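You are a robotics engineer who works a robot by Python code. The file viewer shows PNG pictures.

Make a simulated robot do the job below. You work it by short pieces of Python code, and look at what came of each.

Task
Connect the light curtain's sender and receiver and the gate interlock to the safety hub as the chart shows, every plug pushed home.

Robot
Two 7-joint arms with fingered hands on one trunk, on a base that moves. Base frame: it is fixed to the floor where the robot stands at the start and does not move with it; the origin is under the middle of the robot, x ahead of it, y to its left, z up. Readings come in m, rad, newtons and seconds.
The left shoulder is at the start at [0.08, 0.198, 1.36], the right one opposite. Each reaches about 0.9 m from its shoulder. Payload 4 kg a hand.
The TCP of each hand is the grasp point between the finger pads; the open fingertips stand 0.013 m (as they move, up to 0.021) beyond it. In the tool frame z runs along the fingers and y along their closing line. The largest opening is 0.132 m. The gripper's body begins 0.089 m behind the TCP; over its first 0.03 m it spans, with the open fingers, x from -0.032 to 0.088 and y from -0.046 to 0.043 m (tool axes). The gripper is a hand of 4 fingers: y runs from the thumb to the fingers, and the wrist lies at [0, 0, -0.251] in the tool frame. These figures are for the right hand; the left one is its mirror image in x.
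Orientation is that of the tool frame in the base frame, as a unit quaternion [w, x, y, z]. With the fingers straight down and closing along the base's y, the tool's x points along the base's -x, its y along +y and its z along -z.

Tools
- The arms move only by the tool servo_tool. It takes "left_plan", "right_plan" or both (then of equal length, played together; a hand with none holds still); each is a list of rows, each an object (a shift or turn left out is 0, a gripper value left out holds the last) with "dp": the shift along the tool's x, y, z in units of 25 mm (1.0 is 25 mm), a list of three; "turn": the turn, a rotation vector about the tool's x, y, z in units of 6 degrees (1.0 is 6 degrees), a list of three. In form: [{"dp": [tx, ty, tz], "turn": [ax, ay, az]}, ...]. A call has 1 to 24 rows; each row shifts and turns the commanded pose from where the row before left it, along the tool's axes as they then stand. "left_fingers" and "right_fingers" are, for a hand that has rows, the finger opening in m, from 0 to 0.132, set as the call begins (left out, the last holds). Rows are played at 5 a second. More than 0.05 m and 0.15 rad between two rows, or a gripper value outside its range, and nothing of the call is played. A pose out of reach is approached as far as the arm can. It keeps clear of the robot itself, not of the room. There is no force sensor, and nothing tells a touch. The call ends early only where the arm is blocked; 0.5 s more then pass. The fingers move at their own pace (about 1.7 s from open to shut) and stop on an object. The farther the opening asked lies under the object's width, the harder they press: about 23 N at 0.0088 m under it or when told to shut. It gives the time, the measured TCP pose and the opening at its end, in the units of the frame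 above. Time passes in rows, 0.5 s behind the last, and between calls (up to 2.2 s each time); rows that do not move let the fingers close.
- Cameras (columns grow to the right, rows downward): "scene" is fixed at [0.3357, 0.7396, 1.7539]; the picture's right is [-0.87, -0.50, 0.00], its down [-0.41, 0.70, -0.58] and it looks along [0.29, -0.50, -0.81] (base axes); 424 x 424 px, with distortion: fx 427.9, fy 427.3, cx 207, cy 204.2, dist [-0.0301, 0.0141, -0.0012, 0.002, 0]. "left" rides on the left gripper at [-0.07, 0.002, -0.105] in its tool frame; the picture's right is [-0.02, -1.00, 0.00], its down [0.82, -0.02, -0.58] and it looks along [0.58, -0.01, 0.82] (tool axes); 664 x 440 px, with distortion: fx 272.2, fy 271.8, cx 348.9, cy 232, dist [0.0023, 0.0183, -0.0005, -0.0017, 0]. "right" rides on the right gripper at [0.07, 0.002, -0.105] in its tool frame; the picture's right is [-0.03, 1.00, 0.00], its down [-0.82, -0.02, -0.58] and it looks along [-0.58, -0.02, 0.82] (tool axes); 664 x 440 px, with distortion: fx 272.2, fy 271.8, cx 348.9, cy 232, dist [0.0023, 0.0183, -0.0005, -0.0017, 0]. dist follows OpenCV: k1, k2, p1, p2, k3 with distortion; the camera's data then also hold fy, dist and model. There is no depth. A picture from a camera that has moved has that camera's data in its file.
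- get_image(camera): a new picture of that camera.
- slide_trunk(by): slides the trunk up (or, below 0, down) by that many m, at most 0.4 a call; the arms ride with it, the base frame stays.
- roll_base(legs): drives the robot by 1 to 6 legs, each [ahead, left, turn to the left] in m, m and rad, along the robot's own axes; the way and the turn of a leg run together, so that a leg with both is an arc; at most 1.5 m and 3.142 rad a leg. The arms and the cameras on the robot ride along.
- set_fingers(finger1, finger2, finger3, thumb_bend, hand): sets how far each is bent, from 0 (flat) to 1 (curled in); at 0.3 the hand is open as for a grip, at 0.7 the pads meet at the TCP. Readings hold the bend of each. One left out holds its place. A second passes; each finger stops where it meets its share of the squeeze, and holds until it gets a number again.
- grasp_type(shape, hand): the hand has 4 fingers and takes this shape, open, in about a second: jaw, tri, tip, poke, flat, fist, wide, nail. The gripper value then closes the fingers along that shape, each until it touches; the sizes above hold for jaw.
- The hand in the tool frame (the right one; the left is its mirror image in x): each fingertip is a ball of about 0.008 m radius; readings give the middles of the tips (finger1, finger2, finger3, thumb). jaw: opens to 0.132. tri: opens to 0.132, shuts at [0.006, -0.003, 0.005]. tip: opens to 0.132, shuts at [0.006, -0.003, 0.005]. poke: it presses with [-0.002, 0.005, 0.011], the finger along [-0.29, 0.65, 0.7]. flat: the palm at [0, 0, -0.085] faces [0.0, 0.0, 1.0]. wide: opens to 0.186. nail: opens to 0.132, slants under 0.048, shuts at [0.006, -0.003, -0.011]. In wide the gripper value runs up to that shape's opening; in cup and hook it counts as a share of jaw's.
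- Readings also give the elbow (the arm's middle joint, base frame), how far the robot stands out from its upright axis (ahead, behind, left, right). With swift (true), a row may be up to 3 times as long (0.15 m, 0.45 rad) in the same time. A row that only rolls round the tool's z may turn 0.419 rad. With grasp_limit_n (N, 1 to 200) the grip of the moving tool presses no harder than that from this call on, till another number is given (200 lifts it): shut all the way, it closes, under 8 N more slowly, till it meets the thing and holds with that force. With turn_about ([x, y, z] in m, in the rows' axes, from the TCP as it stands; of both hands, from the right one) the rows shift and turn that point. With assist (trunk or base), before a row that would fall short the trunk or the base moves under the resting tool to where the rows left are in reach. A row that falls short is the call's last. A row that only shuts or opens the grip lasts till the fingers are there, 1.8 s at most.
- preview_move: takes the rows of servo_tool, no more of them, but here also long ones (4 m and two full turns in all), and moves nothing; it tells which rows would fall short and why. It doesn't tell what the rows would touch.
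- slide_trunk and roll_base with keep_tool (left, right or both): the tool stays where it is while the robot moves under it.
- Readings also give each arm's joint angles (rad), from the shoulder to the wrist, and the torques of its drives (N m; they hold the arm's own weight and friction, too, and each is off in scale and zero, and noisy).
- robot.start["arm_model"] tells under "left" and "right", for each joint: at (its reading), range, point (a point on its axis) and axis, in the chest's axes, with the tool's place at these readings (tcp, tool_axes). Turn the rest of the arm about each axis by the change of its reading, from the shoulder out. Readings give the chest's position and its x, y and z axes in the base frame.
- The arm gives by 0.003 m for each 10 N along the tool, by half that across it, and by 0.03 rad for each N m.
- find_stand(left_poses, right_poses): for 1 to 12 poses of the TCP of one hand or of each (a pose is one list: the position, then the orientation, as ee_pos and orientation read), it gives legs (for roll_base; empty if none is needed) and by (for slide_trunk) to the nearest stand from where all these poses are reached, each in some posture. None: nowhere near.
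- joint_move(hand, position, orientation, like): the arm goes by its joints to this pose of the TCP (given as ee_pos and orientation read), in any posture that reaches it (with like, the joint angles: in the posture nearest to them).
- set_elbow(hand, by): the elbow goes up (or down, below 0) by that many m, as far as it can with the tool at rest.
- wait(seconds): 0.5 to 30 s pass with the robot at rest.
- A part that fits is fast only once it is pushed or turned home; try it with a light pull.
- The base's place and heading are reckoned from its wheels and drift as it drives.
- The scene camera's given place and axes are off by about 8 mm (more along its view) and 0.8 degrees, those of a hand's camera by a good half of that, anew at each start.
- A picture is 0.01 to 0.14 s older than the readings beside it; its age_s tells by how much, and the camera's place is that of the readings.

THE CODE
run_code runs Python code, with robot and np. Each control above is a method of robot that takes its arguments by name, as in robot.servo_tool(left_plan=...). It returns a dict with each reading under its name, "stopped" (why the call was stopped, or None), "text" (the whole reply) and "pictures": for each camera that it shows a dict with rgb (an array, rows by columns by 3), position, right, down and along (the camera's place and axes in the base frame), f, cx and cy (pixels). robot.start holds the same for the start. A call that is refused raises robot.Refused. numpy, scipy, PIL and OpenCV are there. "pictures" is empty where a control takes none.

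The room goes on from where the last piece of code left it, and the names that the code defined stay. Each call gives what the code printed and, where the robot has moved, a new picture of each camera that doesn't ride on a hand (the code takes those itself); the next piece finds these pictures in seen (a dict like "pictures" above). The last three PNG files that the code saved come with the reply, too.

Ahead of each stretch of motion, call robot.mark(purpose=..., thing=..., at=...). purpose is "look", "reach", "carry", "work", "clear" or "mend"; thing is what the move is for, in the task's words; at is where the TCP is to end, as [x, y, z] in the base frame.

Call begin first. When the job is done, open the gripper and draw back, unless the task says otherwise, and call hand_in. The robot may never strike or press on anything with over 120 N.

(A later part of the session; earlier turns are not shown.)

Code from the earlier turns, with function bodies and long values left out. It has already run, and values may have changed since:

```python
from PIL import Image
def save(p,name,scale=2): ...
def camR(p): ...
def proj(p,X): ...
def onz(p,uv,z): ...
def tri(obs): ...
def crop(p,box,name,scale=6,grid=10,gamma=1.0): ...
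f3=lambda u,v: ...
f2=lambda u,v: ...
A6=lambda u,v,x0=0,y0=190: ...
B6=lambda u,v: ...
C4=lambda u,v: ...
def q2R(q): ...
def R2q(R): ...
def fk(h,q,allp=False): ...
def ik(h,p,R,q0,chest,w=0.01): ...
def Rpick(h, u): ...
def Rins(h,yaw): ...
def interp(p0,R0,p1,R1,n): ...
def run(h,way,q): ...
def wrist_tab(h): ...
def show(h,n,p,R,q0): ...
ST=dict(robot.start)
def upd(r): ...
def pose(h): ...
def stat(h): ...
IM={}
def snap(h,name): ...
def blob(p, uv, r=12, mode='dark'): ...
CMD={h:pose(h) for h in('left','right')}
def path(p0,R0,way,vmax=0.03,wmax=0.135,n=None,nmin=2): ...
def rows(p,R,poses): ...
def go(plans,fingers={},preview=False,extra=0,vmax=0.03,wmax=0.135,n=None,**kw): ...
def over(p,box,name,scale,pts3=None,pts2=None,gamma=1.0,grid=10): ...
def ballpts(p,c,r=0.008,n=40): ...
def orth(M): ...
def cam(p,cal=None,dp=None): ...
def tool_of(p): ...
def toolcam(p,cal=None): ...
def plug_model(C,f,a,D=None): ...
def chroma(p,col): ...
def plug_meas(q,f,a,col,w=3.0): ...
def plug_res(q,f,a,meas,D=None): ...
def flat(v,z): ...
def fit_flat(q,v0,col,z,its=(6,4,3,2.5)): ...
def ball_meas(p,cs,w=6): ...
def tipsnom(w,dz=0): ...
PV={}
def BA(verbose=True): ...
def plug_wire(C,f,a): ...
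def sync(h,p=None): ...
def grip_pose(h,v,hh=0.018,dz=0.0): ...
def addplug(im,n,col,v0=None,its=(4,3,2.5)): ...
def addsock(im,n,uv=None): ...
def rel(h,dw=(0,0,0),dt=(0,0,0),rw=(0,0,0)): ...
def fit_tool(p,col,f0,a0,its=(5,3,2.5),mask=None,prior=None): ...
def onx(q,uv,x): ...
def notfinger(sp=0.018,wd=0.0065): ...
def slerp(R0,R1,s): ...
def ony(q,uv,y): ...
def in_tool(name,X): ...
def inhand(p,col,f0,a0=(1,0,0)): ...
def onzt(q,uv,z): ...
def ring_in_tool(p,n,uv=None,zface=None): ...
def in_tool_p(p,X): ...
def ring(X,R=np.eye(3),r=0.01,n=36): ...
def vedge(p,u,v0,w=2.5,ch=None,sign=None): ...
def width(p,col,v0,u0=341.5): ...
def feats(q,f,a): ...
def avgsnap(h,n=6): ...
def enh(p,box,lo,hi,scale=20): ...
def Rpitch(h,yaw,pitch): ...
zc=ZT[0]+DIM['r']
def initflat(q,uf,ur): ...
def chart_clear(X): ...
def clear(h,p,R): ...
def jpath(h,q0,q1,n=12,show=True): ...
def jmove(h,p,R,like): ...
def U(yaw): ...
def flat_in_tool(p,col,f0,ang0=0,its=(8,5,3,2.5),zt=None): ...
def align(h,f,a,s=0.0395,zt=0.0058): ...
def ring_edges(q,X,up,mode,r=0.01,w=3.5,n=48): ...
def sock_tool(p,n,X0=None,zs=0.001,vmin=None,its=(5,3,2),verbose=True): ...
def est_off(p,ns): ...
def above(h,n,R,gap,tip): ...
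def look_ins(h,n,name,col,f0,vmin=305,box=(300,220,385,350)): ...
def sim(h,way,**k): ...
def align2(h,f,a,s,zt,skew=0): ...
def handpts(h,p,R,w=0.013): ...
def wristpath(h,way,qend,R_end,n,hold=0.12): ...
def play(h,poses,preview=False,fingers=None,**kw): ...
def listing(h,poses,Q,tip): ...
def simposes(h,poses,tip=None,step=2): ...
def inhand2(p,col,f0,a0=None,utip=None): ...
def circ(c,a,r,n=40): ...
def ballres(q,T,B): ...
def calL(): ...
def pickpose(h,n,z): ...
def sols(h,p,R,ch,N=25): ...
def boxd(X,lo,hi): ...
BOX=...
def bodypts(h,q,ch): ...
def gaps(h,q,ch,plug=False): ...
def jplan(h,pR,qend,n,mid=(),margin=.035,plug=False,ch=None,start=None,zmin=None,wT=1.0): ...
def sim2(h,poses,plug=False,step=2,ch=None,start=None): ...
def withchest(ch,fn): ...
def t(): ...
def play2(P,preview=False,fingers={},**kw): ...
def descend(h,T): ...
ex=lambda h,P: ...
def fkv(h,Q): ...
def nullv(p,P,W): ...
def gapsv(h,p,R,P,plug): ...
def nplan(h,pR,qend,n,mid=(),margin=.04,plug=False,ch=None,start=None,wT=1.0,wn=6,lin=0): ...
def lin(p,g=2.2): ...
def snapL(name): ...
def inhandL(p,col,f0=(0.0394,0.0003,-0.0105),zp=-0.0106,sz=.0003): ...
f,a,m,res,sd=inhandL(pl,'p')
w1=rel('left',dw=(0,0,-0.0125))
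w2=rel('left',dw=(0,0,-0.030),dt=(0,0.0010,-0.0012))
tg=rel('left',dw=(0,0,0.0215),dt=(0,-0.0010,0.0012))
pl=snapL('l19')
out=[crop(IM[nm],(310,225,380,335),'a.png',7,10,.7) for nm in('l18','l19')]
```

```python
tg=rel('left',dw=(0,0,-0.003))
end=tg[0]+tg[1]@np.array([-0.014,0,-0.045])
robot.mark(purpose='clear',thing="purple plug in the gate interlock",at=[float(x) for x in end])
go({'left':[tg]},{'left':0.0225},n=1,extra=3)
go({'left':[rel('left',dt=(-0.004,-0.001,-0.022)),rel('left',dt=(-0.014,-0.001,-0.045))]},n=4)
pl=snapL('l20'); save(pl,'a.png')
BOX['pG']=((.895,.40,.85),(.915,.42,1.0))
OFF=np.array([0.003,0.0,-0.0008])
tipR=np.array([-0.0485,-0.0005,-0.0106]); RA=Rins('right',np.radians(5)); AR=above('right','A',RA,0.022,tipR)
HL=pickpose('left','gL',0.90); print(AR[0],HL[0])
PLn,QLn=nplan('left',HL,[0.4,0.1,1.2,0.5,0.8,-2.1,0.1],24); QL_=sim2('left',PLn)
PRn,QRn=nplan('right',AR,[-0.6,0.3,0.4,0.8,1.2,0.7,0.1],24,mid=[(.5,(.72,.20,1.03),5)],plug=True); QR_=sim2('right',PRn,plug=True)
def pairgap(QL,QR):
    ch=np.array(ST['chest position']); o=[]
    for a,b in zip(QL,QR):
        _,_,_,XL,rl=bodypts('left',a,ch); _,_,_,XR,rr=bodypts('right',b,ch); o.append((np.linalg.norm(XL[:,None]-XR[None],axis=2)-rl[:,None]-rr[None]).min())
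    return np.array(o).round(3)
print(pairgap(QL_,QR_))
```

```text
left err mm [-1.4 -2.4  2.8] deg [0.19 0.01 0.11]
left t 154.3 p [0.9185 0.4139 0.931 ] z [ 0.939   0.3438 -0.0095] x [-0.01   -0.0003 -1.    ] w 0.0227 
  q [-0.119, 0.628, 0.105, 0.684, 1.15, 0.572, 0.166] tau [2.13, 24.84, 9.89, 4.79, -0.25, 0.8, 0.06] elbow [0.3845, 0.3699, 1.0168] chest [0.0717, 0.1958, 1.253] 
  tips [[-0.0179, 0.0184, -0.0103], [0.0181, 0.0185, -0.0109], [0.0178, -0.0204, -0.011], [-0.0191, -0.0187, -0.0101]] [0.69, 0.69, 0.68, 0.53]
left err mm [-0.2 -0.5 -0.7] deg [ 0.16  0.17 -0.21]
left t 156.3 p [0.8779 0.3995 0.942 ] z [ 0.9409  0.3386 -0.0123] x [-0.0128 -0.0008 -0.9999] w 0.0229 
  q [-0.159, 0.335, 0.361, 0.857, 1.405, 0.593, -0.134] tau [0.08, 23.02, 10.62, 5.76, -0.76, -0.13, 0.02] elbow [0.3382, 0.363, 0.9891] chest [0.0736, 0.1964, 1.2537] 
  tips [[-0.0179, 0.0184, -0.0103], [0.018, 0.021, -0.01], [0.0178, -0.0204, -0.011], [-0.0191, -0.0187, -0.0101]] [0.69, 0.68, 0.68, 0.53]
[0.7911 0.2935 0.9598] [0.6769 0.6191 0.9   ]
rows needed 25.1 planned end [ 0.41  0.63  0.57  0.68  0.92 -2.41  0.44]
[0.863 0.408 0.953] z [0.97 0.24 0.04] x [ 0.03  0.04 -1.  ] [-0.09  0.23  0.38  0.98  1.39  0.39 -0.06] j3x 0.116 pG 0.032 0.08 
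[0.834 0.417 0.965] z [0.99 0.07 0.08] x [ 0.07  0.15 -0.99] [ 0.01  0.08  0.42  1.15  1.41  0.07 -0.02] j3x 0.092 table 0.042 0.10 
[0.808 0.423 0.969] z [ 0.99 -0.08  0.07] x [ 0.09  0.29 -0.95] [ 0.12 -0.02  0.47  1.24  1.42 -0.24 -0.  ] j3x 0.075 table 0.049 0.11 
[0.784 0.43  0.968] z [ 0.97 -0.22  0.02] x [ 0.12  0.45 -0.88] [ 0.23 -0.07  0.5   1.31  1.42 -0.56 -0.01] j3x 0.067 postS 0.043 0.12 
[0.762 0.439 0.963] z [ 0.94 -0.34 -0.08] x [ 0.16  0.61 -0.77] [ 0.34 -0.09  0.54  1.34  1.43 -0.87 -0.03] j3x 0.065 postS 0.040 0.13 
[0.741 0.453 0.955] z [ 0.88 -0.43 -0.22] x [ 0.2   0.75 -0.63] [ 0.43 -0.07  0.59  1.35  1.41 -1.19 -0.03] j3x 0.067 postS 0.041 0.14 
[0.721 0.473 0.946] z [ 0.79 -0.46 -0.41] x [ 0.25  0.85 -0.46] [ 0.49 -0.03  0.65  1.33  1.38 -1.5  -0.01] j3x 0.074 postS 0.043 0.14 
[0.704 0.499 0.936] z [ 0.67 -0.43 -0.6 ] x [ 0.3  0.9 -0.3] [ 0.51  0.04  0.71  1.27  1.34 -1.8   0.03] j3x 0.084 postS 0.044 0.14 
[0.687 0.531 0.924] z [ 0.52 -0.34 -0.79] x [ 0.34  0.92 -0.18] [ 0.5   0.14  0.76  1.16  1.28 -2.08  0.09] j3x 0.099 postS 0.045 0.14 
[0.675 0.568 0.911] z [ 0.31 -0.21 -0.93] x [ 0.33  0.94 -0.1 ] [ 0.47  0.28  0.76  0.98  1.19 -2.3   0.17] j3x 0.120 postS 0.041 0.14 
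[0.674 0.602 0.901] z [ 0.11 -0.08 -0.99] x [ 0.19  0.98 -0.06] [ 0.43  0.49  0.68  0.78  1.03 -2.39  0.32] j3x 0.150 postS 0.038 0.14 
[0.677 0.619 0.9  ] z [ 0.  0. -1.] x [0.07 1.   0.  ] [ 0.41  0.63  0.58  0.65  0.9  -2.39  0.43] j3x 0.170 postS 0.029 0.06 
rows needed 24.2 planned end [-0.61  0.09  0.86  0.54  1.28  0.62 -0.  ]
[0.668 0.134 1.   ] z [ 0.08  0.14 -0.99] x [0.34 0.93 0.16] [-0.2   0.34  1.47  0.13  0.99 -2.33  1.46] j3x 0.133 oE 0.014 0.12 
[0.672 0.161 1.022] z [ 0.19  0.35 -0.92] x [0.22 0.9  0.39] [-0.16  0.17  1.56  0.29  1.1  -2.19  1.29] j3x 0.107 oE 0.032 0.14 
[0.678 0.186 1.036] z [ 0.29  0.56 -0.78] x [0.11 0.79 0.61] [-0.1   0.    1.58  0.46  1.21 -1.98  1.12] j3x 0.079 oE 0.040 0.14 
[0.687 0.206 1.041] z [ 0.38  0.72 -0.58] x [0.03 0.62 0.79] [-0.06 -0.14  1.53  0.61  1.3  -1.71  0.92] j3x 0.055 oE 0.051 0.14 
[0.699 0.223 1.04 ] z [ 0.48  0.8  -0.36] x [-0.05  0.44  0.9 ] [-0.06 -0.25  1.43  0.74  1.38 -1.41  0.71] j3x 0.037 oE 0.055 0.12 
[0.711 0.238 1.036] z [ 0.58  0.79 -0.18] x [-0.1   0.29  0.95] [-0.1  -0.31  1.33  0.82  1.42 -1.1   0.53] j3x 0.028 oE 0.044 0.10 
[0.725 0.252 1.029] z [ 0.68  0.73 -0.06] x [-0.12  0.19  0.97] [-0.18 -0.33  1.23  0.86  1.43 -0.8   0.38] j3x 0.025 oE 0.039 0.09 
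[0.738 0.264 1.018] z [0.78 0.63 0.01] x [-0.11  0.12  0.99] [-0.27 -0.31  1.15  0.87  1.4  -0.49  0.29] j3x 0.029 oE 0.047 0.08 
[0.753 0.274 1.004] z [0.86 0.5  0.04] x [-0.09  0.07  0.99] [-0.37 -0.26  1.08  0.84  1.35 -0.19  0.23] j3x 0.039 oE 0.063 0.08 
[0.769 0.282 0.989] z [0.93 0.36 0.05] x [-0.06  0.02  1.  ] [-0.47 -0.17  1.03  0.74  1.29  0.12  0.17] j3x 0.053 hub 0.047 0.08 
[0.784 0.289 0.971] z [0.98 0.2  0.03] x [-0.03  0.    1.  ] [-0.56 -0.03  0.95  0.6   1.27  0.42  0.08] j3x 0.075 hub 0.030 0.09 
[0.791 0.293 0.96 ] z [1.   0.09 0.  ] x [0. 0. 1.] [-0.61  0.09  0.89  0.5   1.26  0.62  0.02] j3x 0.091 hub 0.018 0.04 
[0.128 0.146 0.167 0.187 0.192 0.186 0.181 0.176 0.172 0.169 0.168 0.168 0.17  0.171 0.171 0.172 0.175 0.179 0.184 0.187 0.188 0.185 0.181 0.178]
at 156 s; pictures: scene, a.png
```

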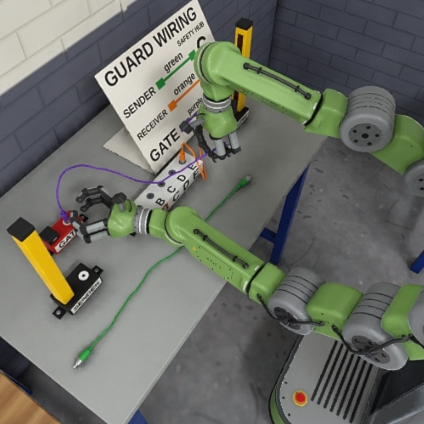

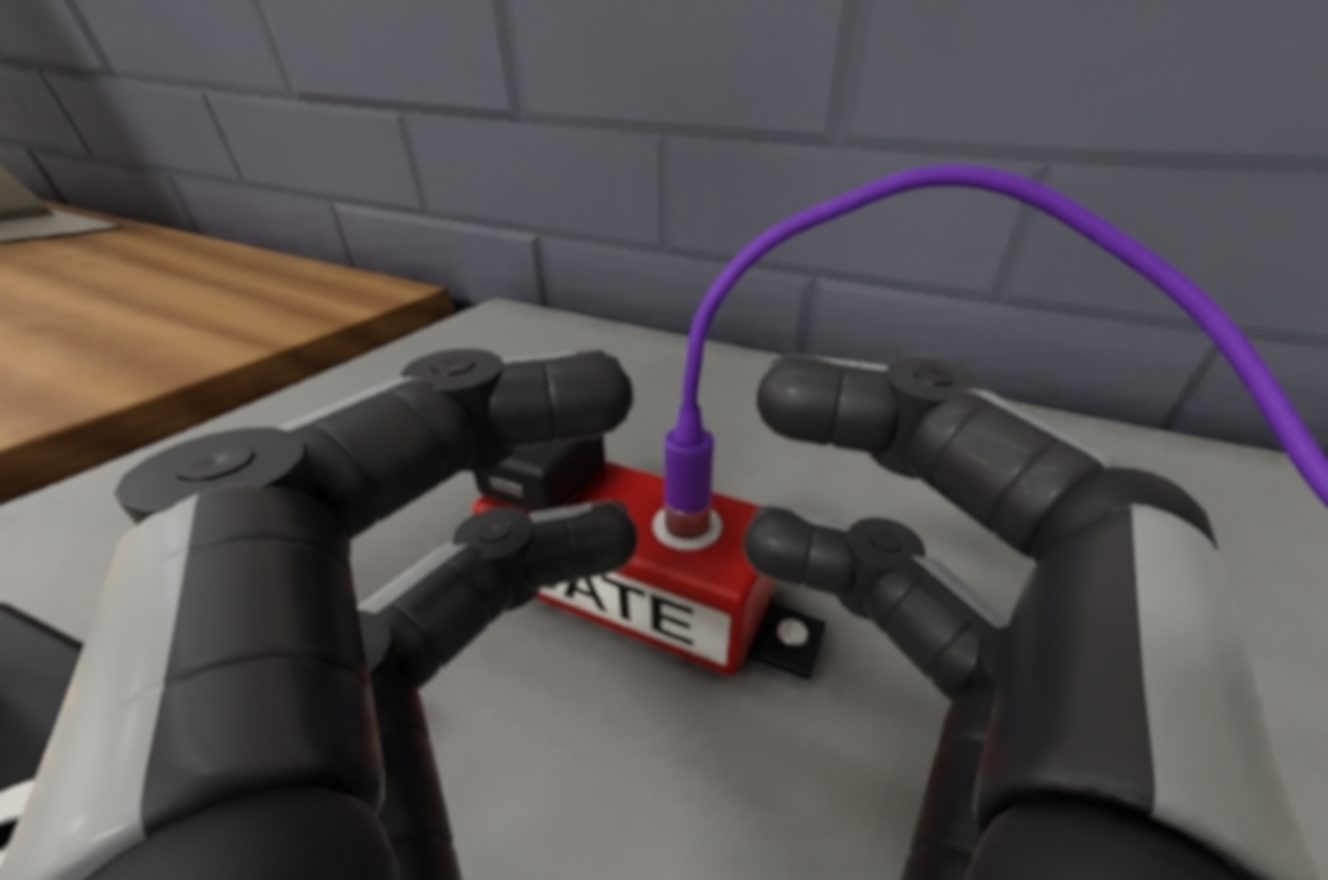

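```python
play2({'right':PRn,'left':PLn},preview=True)
robot.mark(purpose='carry',thing="purple lead's other plug to hub socket A",at=[float(x) for x in AR[0]])
play2({'right':PRn,'left':PLn},fingers={'left':0.024},grasp_limit_n=8)
pr=snap('right','r60'); pl=snapL('l21'); save(pr,'a.png'); save(pl,'b.png')
```

```text
every row is in reach
left fingertips at the last pose, as now bent (base frame): [[0.693, 0.599, 0.912], [0.696, 0.635, 0.911], [0.657, 0.637, 0.912], [0.655, 0.6, 0.911]]
right fingertips at the last pose, as now bent (base frame): [[0.783, 0.285, 0.98], [0.783, 0.279, 0.944], [0.781, 0.304, 0.944], [0.782, 0.3, 0.98]]
stopped None []
right err mm [ 5.  -2.   3.9] deg [-0.09  0.24 -0.38]
right t 162.3 p [0.7961 0.2915 0.9637] z [ 0.9967  0.0805 -0.0043] x [0.0042 0.0016 1.    ] w 0.0047 
  q [-0.606, 0.084, 1.093, 0.232, 1.134, 0.628, 0.159] tau [-0.23, 14.66, 14.02, 6.85, -0.53, 0.15, 0.03] elbow [0.3008, 0.1015, 1.0497] chest [0.073, 0.1993, 1.25] 
  tips [[0.0174, 0.0057, -0.0114], [-0.0176, 0.0112, -0.0114], [-0.0177, -0.0119, -0.0118], [0.0184, -0.0092, -0.0114]] [0.75, 0.73, 0.72, 0.6]
left err mm [-0.9 -1.   0.1] deg [0.08 0.08 0.03]
left t 162.3 p [0.676  0.6181 0.9001] z [-0.0014  0.0015 -1.    ] x [0.0665 0.9978 0.0014] w 0.0236 
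  q [0.407, 0.586, 0.77, 0.478, 0.848, -2.318, 0.386] tau [-0.04, 25.55, 10.98, 5.61, 0.07, -0.03, 0.08] elbow [0.3971, 0.498, 1.1077] chest [0.073, 0.1993, 1.25] 
  tips [[-0.018, 0.0204, -0.0109], [0.018, 0.021, -0.01], [0.0178, -0.0204, -0.011], [-0.0195, -0.0197, -0.0103]] [0.68, 0.68, 0.68, 0.52]
at 162 s; pictures: scene, a.png, b.png
```

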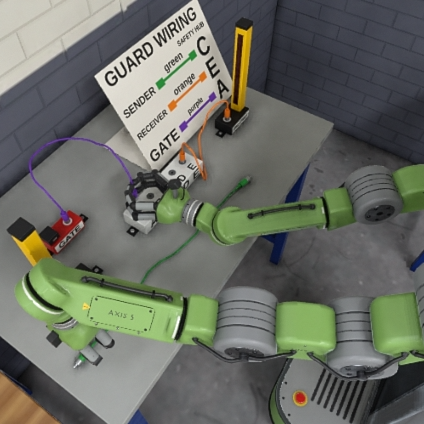

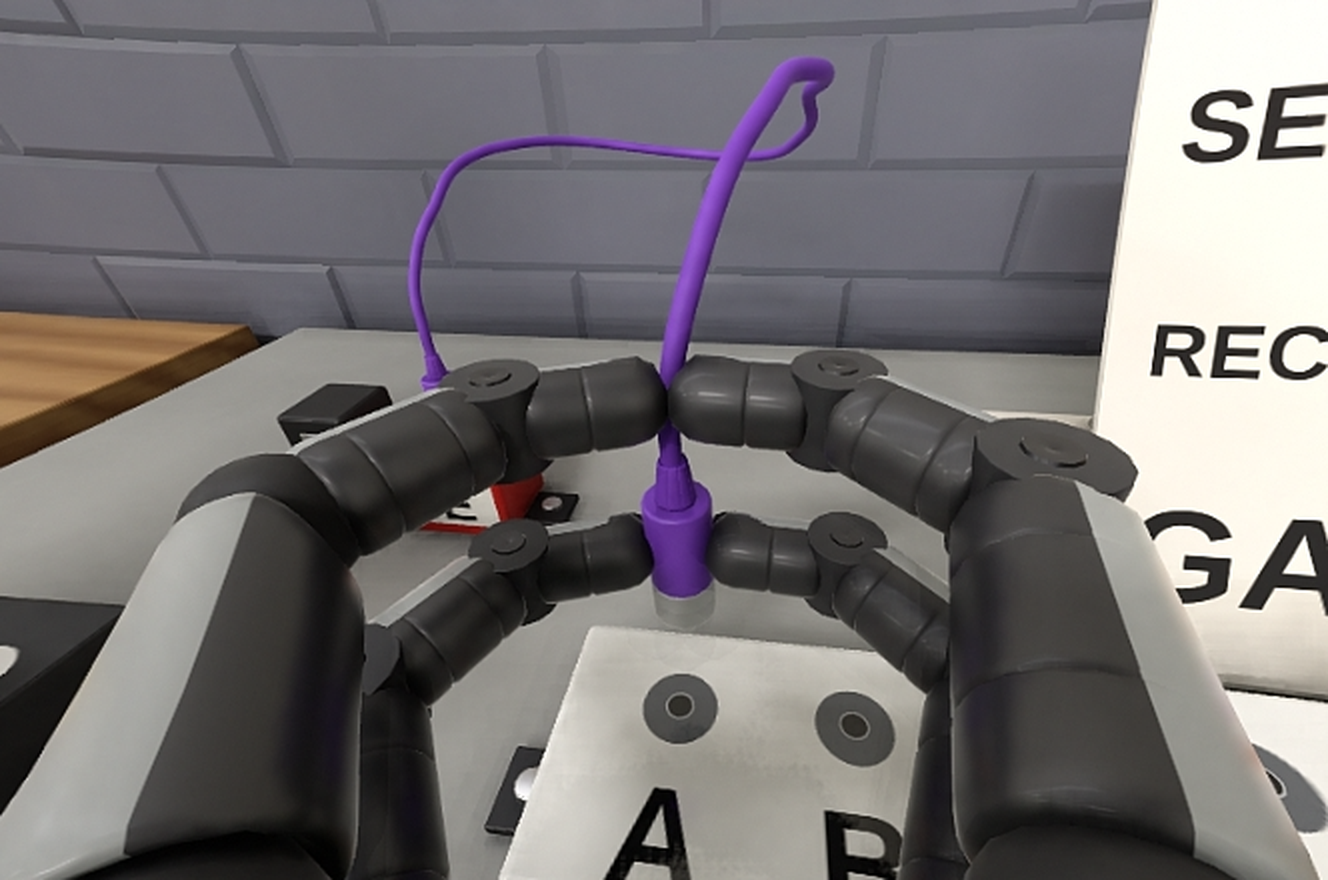

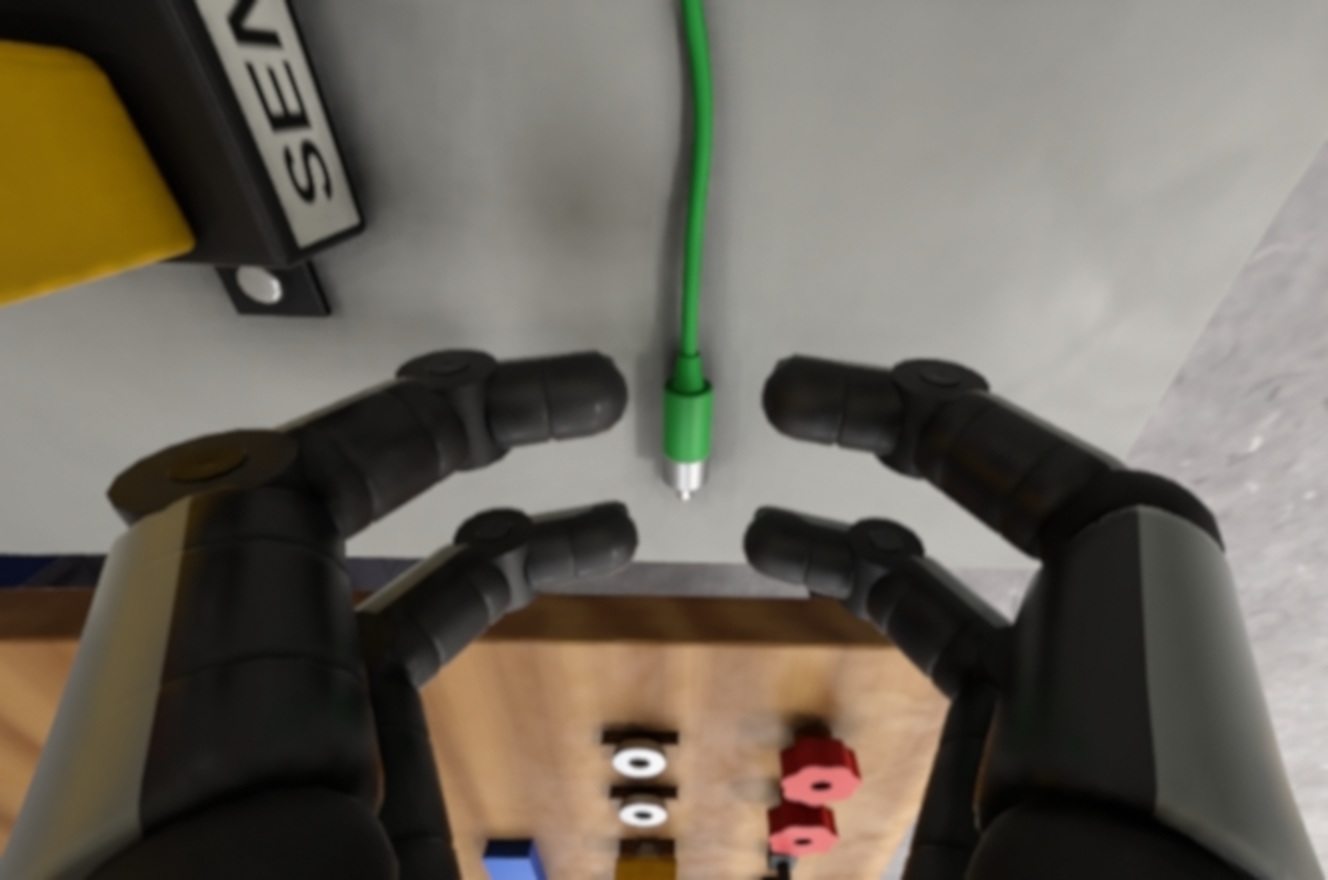

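```python
p=snap('right','r61'); q=toolcam(p)
X=sock_tool(p,'A',its=(10,5,3,2)); sock_tool(p,'B',its=(10,5,3,2))
def inhandR(p,col,f0=(-0.039,-0.0005,-0.0105),zp=-0.0108,sz=.0005):
    pr=lambda f,a:[a[2]/.025,((f+a*((-0.018-f[0])/a[0]))[2]-zp)/sz]
    return fit_tool(p,col,f0,(1,0,0),mask=notfinger(wd=0.008),prior=pr)
f,a,m,res,sd=inhandR(p,'p'); print(f,a,res.std(),'tip',f-a*.009)
print(inhand(p,'p',(-0.039,-0.0005,-0.0105))[:2])
over(q,(290,210,400,380),'a.png',6,plug_wire(q['position'],f,a),proj(q,X),gamma=.7)
```

```text
A in tool [-0.0724 -0.0024 -0.0152] n 48 med 0.08 vs map [-0.6  0.4  1.5]
B in tool [-0.0724  0.043  -0.0217] n 48 med 0.05 vs map [-0.5  0.5  1.5]
[-0.0388 -0.002  -0.0088] [ 0.9989  0.0282 -0.0386] 0.5964738108065648 tip [-0.0478 -0.0022 -0.0085]
(array([-0.04  , -0.0016, -0.0077]), array([ 0.9996,  0.0149, -0.024 ]))
at 162 s; pictures: a.png
```

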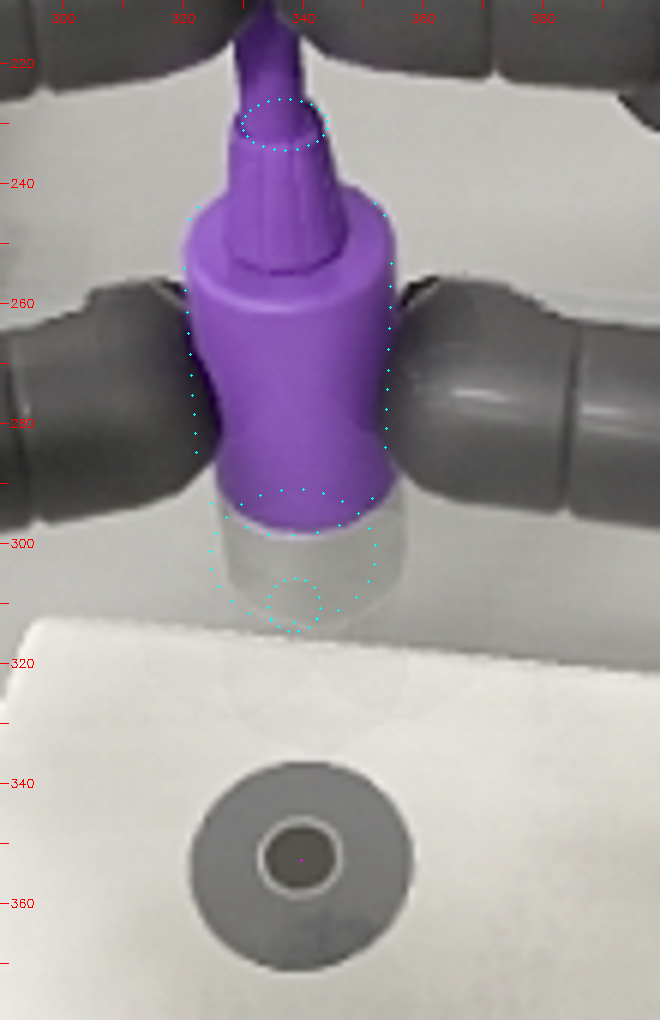

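```python
def onzt_(q,uv,z): return onzt(q,uv,z)
print(onzt(q,(341.9,302),-0.0088),onzt(q,(337.7,250),-0.0105))
def toward(h,X,tip,gap,Rn=None):
    p0,R0=CMD[h]; Rn=R0 if Rn is None else Rn
    return p0+R0@X+[0,0,gap]-Rn@np.array(tip),Rn
tg=toward('right',X,(-0.0478,0.0000,-0.0086),0.0027,Rpitch('right',np.radians(5),np.radians(1.5)))
robot.mark(purpose='carry',thing="purple lead's other plug to hub socket A",at=[float(x) for x in tg[0]])
go({'right':[tg]},n=4,grasp_limit_n=200)
p=snap('right','r62'); q=toolcam(p); X=sock_tool(p,'A',vmin=306)
f,a,m,res,sd=inhandR(p,'p'); print(f,a,res.std(),'tip',f-a*.009)
over(q,(300,215,390,350),'a.png',8,plug_wire(q['position'],f,a),proj(q,X),gamma=1.0)
```

```text
[-0.0391 -0.0003 -0.0088] [-0.0052 -0.0009 -0.0105]
right err mm [ 3.3 -3.2  1. ] deg [ 0.07 -0.28 -0.46]
right t 164.2 p [0.7889 0.2922 0.9386] z [ 0.9966  0.0791 -0.0212] x [0.0212 0.0008 0.9998] w 0.0034 
  q [-0.618, 0.084, 1.033, 0.265, 1.133, 0.642, 0.168] tau [-0.56, 14.73, 13.86, 7.15, -0.58, 0.23, 0.02] elbow [0.2981, 0.1056, 1.0367] chest [0.0715, 0.1984, 1.2486] 
  tips [[0.0174, 0.0057, -0.0114], [-0.0176, 0.0112, -0.0114], [-0.0177, -0.0119, -0.0118], [0.0177, -0.0078, -0.0113]] [0.76, 0.73, 0.73, 0.86]
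A in tool [-0.0495  0.     -0.0079] n 32 med 0.07 vs map [-1.  -0.9  0.3]
[-0.0388 -0.0029 -0.0094] [ 0.9978  0.0593 -0.0303] 0.8508189416127027 tip [-0.0478 -0.0034 -0.0091]
at 164 s; pictures: scene, a.png
```

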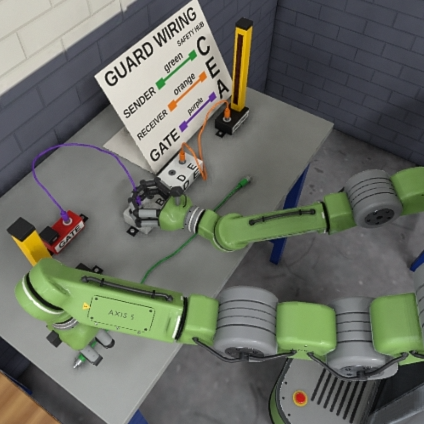

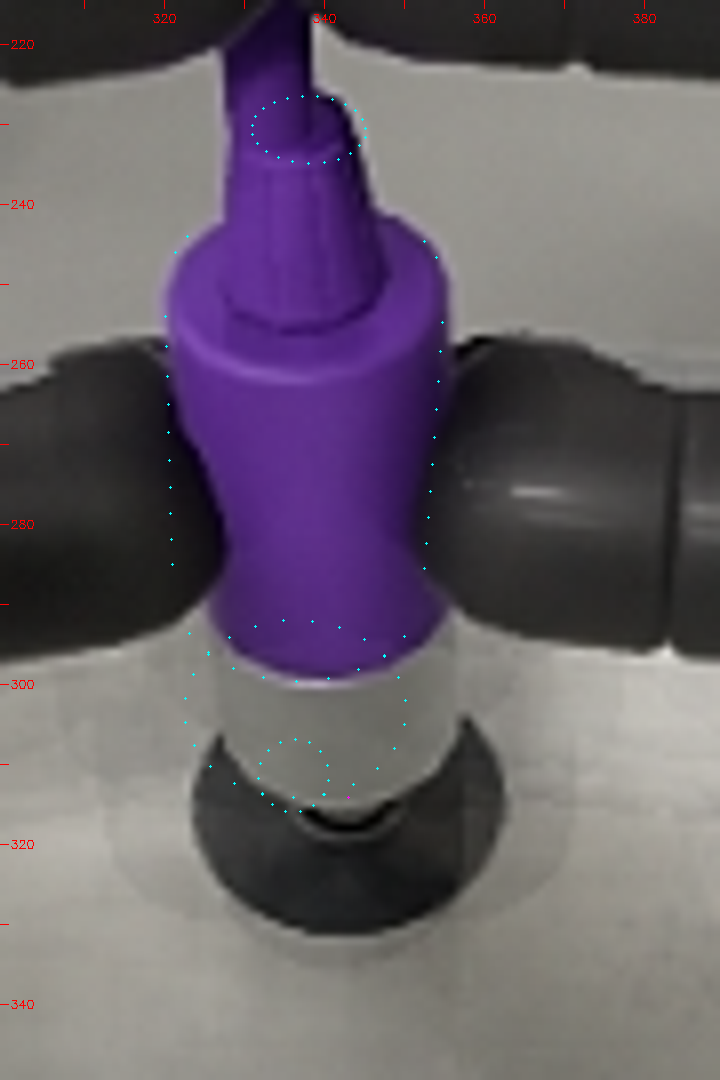

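```python
w0=rel('right',dw=(0,0,-0.001),dt=(0,0.0002,0.0009)); w1=rel('right',dw=(0,0,-0.012),dt=(0,0.0002,0.0008)); w2=rel('right',dw=(0,0,-0.0265),dt=(0,0,-0.0002))
robot.mark(purpose='work',thing="push the purple plug home in hub socket A",at=[float(x) for x in w2[0]])
p0,R0=CMD['right']
P=[w0]+[(w0[0]+(w1[0]-w0[0])*s,R0) for s in(.2,.45,.72,1)]+[(w1[0]+(w2[0]-w1[0])*s,R0) for s in(.28,.56,.82,1)]
play2({'right':P})
p=snap('right','r63'); q=toolcam(p); X=sock_tool(p,'A',vmin=295)
out=[crop(IM[nm],(310,225,380,335),'a.png',7,10,.8) for nm in('r37','r63')]
Image.fromarray(np.hstack(out)).save('a.png')
```

```text
stopped None []
right err mm [ 5.  -0.7 15.6] deg [ 0.25 -0.76 -0.46]
right t 166.2 p [0.7904 0.2947 0.9267] z [ 0.9968  0.0792 -0.0126] x [ 0.0128 -0.0023  0.9999] w 0.0033 
  q [-0.616, 0.14, 0.93, 0.284, 1.073, 0.654, 0.229] tau [-1.94, 2.1, 0.64, -2.92, 1.85, -1.34, 0.06] elbow [0.3016, 0.1066, 1.0326] chest [0.0682, 0.1969, 1.2475] 
  tips [[0.0174, 0.0057, -0.0114], [-0.0176, 0.0112, -0.0114], [-0.0181, -0.012, -0.012], [0.0177, -0.0078, -0.0113]] [0.76, 0.73, 0.73, 0.86]
A in tool [-0.0374  0.0005 -0.0096] n 30 med 0.05 vs map [-0.2 -0.5  0.7]
at 166 s; pictures: scene, a.png
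```

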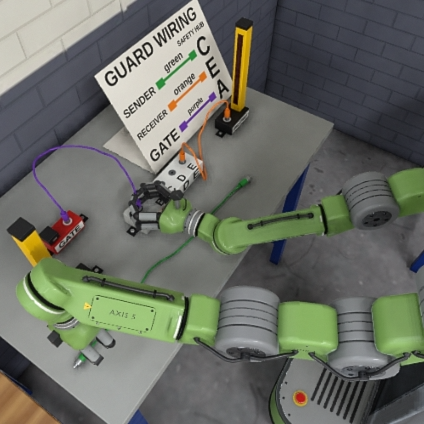

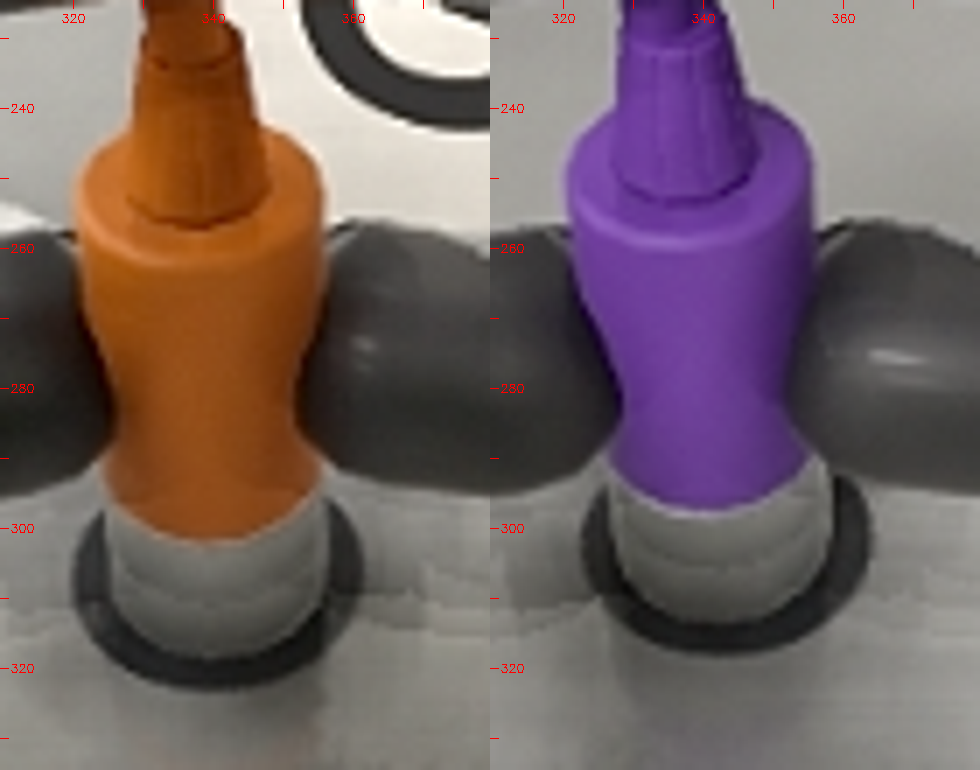

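```python
tg=rel('right',dw=(0,0,0.018),dt=(0,0,0.0008))
robot.mark(purpose='work',thing="light pull on the purple plug in hub socket A",at=[float(x) for x in tg[0]])
go({'right':[tg]},n=5,extra=1)
p=snap('right','r64'); q=toolcam(p); X=sock_tool(p,'A',vmin=295)
out=[crop(IM[nm],(310,225,380,335),'a.png',7,10,.8) for nm in('r63','r64')]
Image.fromarray(np.hstack(out)).save('a.png')
```

```text
right err mm [ 3.5 -2.1 -0.9] deg [ 0.06  0.13 -0.3 ]
right t 167.4 p [0.7897 0.2934 0.9282] z [ 0.9962  0.082  -0.0283] x [0.0283 0.0012 0.9996] w 0.0032 
  q [-0.618, 0.101, 0.99, 0.274, 1.112, 0.646, 0.19] tau [-0.47, 14.04, 13.25, 6.91, -0.65, 0.36, 0.02] elbow [0.2965, 0.1039, 1.0349] chest [0.0722, 0.1992, 1.247] 
  tips [[0.0174, 0.0057, -0.0114], [-0.0179, 0.0108, -0.0117], [-0.0181, -0.0137, -0.0125], [0.0177, -0.0078, -0.0113]] [0.76, 0.73, 0.73, 0.86]
A in tool [-0.0383 -0.0001 -0.0087] n 30 med 0.09 vs map [-1.4  0.1  0.6]
at 167 s; pictures: scene, a.png
```

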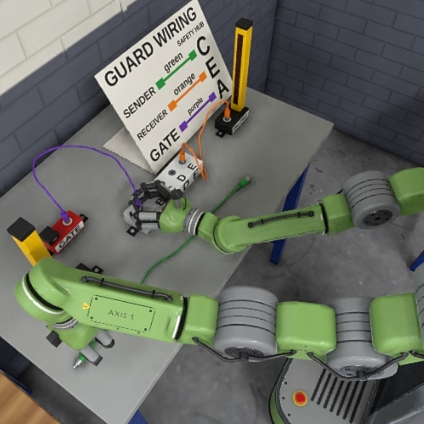

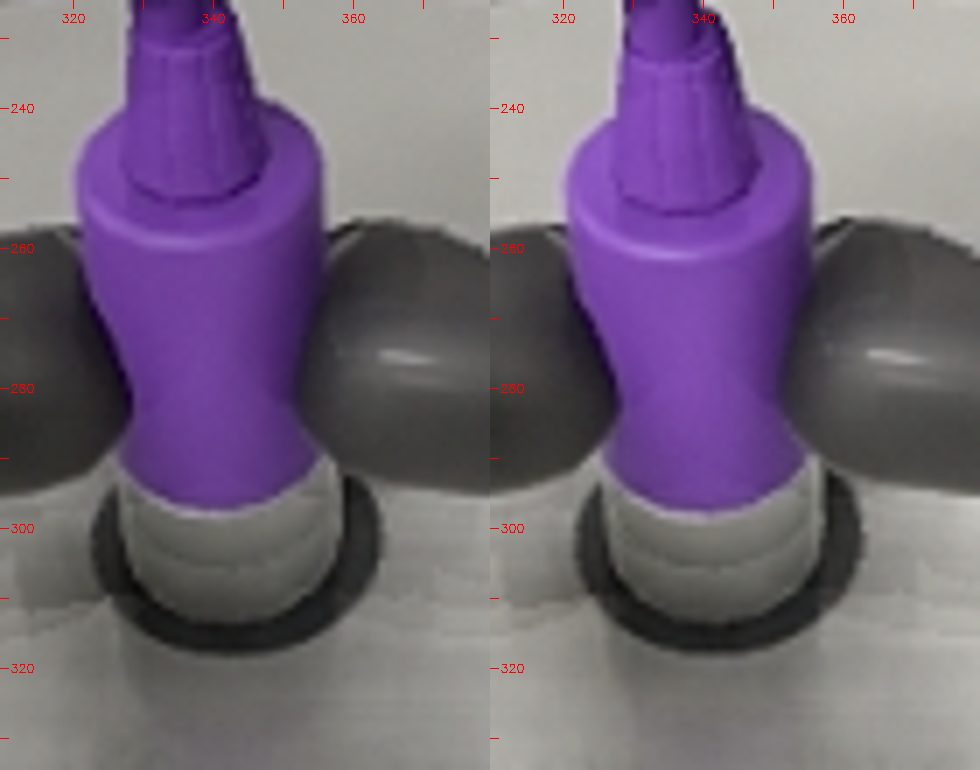

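```python
go({'right':[rel('right',dw=(0,0,0.0028))]},n=2,extra=1)
p=snap('right','r65'); q=toolcam(p); X=sock_tool(p,'A',vmin=295)
out=[crop(IM[nm],(310,225,380,335),'a.png',7,10,.8) for nm in('r64','r65')]
Image.fromarray(np.hstack(out)).save('a.png')
```

```text
right err mm [ 2.6 -3.3 -2.9] deg [-0.02  0.04 -0.22]
right t 168.3 p [0.7888 0.2922 0.929 ] z [ 0.9962  0.0833 -0.0269] x [0.0268 0.0025 0.9996] w 0.0029 
  q [-0.618, 0.091, 1.0, 0.278, 1.114, 0.646, 0.187] tau [0.06, 18.7, 17.16, 9.86, -1.36, 0.84, -0.01] elbow [0.2968, 0.1026, 1.0344] chest [0.0744, 0.1997, 1.2476] 
  tips [[0.0174, 0.0057, -0.0114], [-0.0179, 0.0108, -0.0117], [-0.0181, -0.0137, -0.0125], [0.0177, -0.0078, -0.0113]] [0.76, 0.73, 0.73, 0.86]
A in tool [-0.0388 -0.0004 -0.0082] n 30 med 0.08 vs map [-1.1  0.   0.7]
at 168 s; pictures: scene, a.png
```

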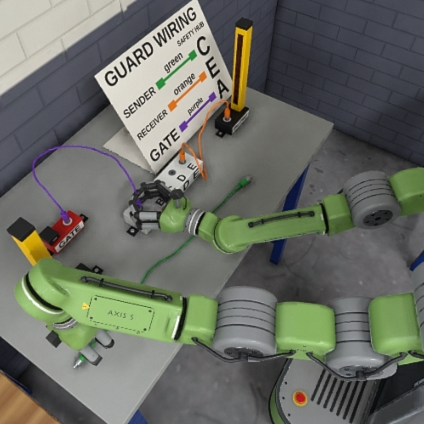

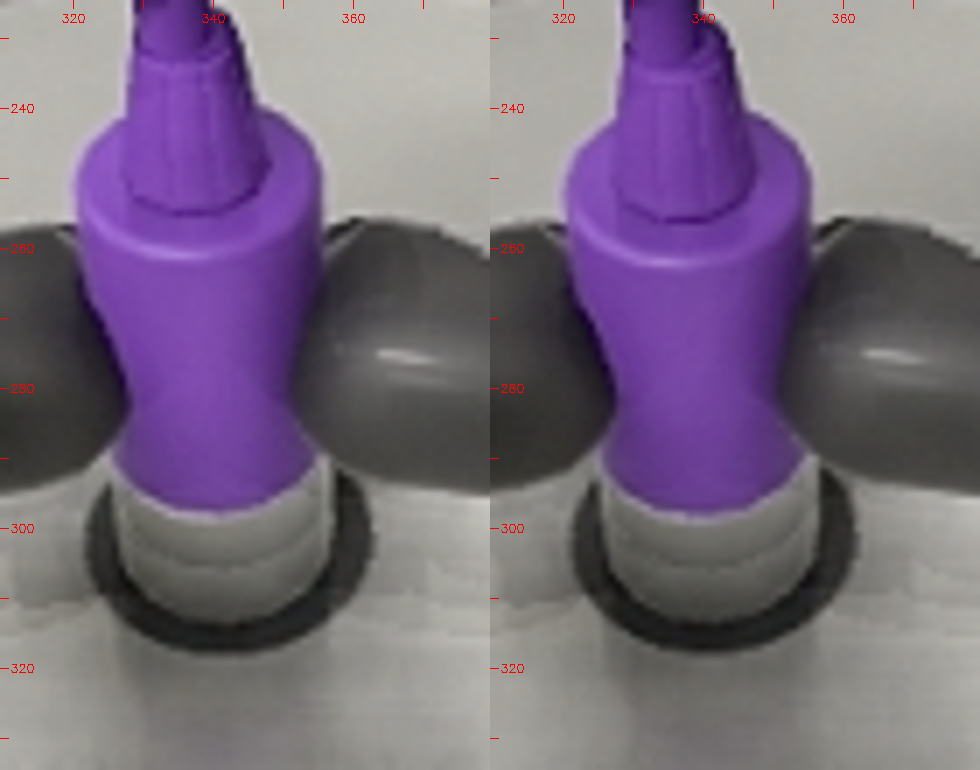

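```python
tg=rel('right',dw=(0,0,-0.003))
end=tg[0]+tg[1]@np.array([0.014,0,-0.045])
robot.mark(purpose='clear',thing="purple plug in hub socket A",at=[float(x) for x in end])
go({'right':[tg]},{'right':0.024},n=1,extra=3)
go({'right':[rel('right',dt=(0.004,0,-0.022)),rel('right',dt=(0.014,0,-0.045))]},n=4)
pr=snap('right','r66'); save(pr,'a.png')
BOX['pA']=((.770,.285,.85),(.80,.302,1.05))
s=avgsnap('scene',6); v,m,res=fit_flat(cam(s),PV['gR'],'g',zc,(3,2,1.5)); print(v,PV['gR'],res.std())
HR=pickpose('right','gR',0.90); print(HR[0])
PRn,QRn=nplan('right',HR,[-0.2,0.1,1.4,0.5,0.8,-2.1,1.0],24); QR_=sim2('right',PRn)
```

```text
right err mm [ 2.3 -3.3  0.2] deg [-0.1   0.04 -0.3 ]
right t 169.5 p [0.7885 0.2922 0.9291] z [ 0.9963  0.0819 -0.027 ] x [0.0267 0.0039 0.9996] w 0.0241 
  q [-0.618, 0.099, 0.991, 0.276, 1.112, 0.648, 0.19] tau [-0.25, 14.32, 13.68, 6.57, -0.44, 0.17, 0.01] elbow [0.2966, 0.1067, 1.0351] chest [0.0724, 0.1979, 1.2485] 
  tips [[0.0186, 0.02, -0.011], [-0.0183, 0.0199, -0.0119], [-0.0178, -0.0199, -0.0097], [0.0185, -0.0201, -0.0108]] [0.68, 0.68, 0.68, 0.52]
right err mm [ 2.  -1.9  2. ] deg [-0.02  0.04 -0.22]
right t 170.8 p [0.7437 0.2897 0.946 ] z [ 0.9962  0.0833 -0.0269] x [0.0268 0.0025 0.9996] w 0.0243 
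  q [-0.672, -0.154, 1.267, 0.293, 1.189, 0.695, 0.08] tau [-0.31, 12.22, 13.48, 6.92, -0.49, 0.17, 0.0] elbow [0.2592, 0.0871, 1.0406] chest [0.0721, 0.1978, 1.2487] 
  tips [[0.0186, 0.02, -0.011], [-0.0183, 0.0199, -0.0119], [-0.0178, -0.0199, -0.0097], [0.0185, -0.0201, -0.0108]] [0.68, 0.68, 0.68, 0.53]
[ 0.5976  0.0475 -1.8433] [ 0.5982  0.0466 -1.8041] 0.10112689080122239
[0.6103 0.0845 0.9   ]
rows needed 24.6 planned end [-0.18 -0.04  1.56  0.31  0.85 -2.31  1.26]
[0.729 0.286 0.957] z [0.98 0.21 0.02] x [-0.01 -0.02  1.  ] [-0.61 -0.31  1.29  0.46  1.12  0.49  0.24] j3x 0.037 hub 0.037 0.08 
[0.708 0.276 0.964] z [0.93 0.36 0.01] x [-0.   -0.01  1.  ] [-0.52 -0.49  1.33  0.67  1.12  0.19  0.37] j3x 0.010 hub 0.048 0.08 
[0.69  0.266 0.961] z [ 0.87  0.49 -0.05] x [0.05 0.03 1.  ] [-0.42 -0.61  1.37  0.79  1.19 -0.12  0.44] j3x -0.009 hub 0.053 0.08 
[0.673 0.256 0.955] z [ 0.79  0.6  -0.12] x [0.08 0.1  0.99] [-0.31 -0.67  1.41  0.85  1.27 -0.42  0.47] j3x -0.021 hub 0.057 0.08 
[0.657 0.243 0.947] z [ 0.69  0.69 -0.2 ] x [0.09 0.19 0.98] [-0.21 -0.69  1.44  0.86  1.35 -0.73  0.48] j3x -0.026 oE 0.050 0.08 
[0.641 0.229 0.938] z [ 0.58  0.76 -0.3 ] x [0.07 0.31 0.95] [-0.11 -0.68  1.48  0.83  1.39 -1.03  0.5 ] j3x -0.026 oE 0.044 0.10 
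[0.625 0.212 0.926] z [ 0.44  0.78 -0.43] x [0.03 0.47 0.88] [-0.04 -0.63  1.53  0.77  1.38 -1.33  0.54] j3x -0.020 oE 0.042 0.12 
[0.608 0.192 0.914] z [ 0.3   0.73 -0.61] x [-0.02  0.64  0.76] [-0.02 -0.55  1.6   0.68  1.33 -1.63  0.6 ] j3x -0.009 table 0.042 0.14 
[0.597 0.166 0.905] z [ 0.17  0.59 -0.79] x [-0.06  0.8   0.59] [-0.04 -0.44  1.65  0.57  1.23 -1.88  0.71] j3x 0.007 table 0.041 0.14 
[0.596 0.135 0.899] z [ 0.08  0.37 -0.92] x [-0.01  0.93  0.37] [-0.1  -0.29  1.66  0.46  1.09 -2.09  0.88] j3x 0.031 oE 0.041 0.14 
[0.604 0.104 0.897] z [ 0.03  0.14 -0.99] x [0.13 0.98 0.15] [-0.15 -0.14  1.63  0.33  0.93 -2.21  1.1 ] j3x 0.056 oE 0.029 0.14 
[0.61  0.085 0.9  ] z [ 0.  0. -1.] x [ 0.23  0.97 -0.  ] [-0.18 -0.04  1.59  0.26  0.83 -2.28  1.24] j3x 0.073 oE 0.020 0.06
at 171 s; pictures: scene, a.png
```

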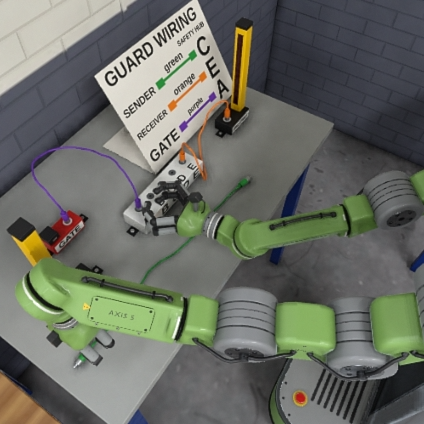

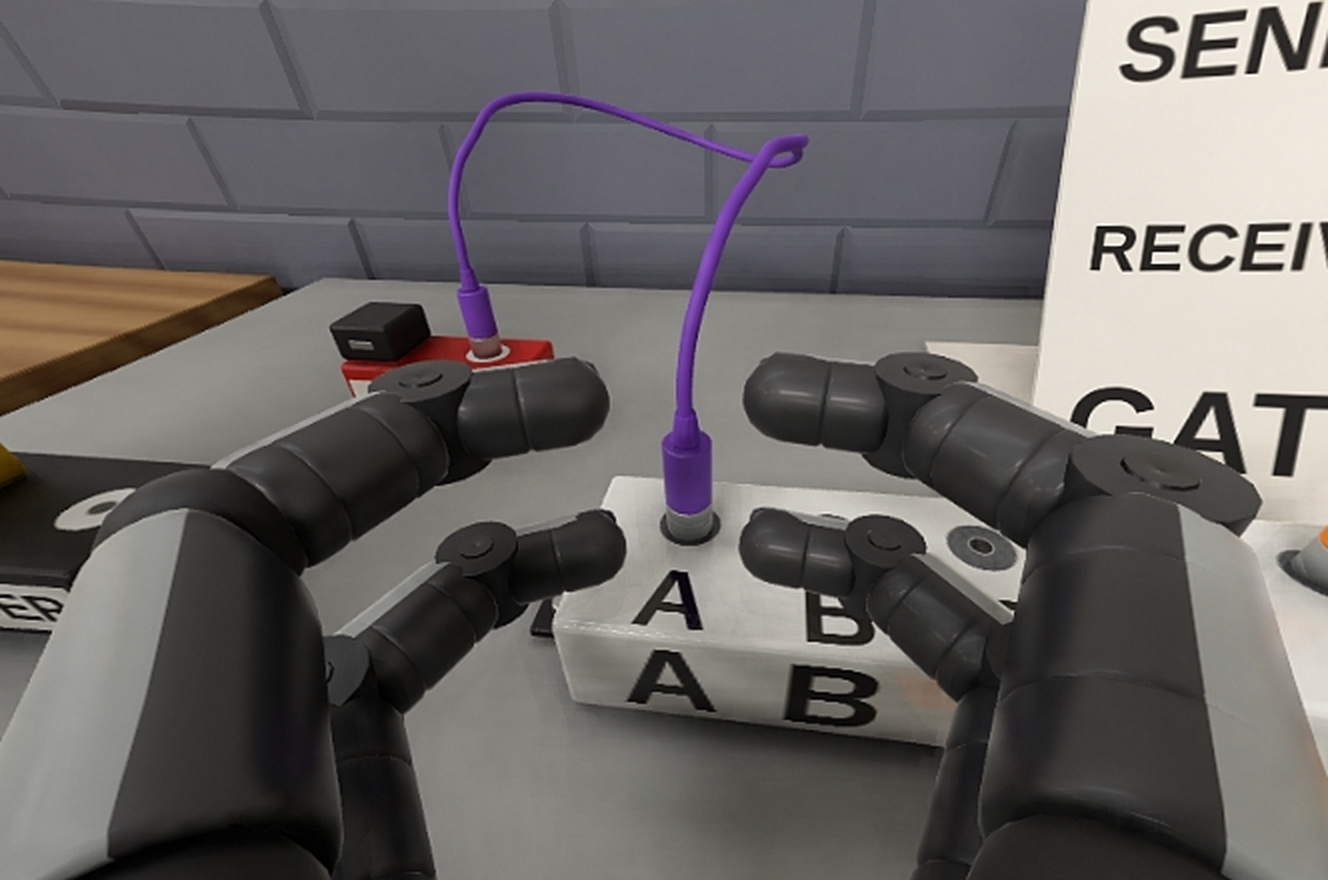

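```python
from scipy.spatial import cKDTree
qs=cam(s); qr=cam(IM['r59']); ms=chroma(qs,'o')>30; ms[:138]=False; ms[:,:176]=False; ms[:,212:]=False; ms[185:]=False
V,Uu=np.nonzero(ms); tree=cKDTree(np.c_[Uu,V])
for uv in[(865,150),(830,148),(790,149),(750,147),(720,146),(690,146),(681,152),(715,186),(760,215),(800,232),(850,256)]:
    Z=np.arange(.853,1.03,.002); X=np.array([onz(qr,f2(*uv),z) for z in Z]); dd=tree.query(proj(qs,X))[0]; ok=dd<0.8
    segs=np.split(np.nonzero(ok)[0],np.nonzero(np.diff(np.nonzero(ok)[0])>1)[0]+1)
    print(uv,[X[g].mean(0).round(3).tolist() for g in segs if len(g)])
crop(s,(160,125,225,195),'a.png',12,10,.9)
```

```text
(865, 150) [[0.766, 0.108, 0.924]]
(830, 148) [[0.75, 0.117, 0.927], [0.741, 0.127, 0.982]]
(790, 149) [[0.726, 0.134, 0.982]]
(750, 147) [[0.711, 0.142, 0.985]]
(720, 146) [[0.7, 0.146, 0.965]]
(690, 146) [[0.686, 0.149, 0.919], [0.687, 0.151, 0.956], [0.689, 0.155, 1.011]]
(681, 152) [[0.682, 0.149, 0.934], [0.685, 0.154, 1.007]]
(715, 186) [[0.691, 0.13, 0.948]]
(760, 215) [[0.707, 0.095, 0.884], [0.705, 0.113, 0.972]]
(800, 232) [[0.723, 0.086, 0.927]]
(850, 256) [[0.746, 0.056, 0.908]]
at 171 s; pictures: a.png
```

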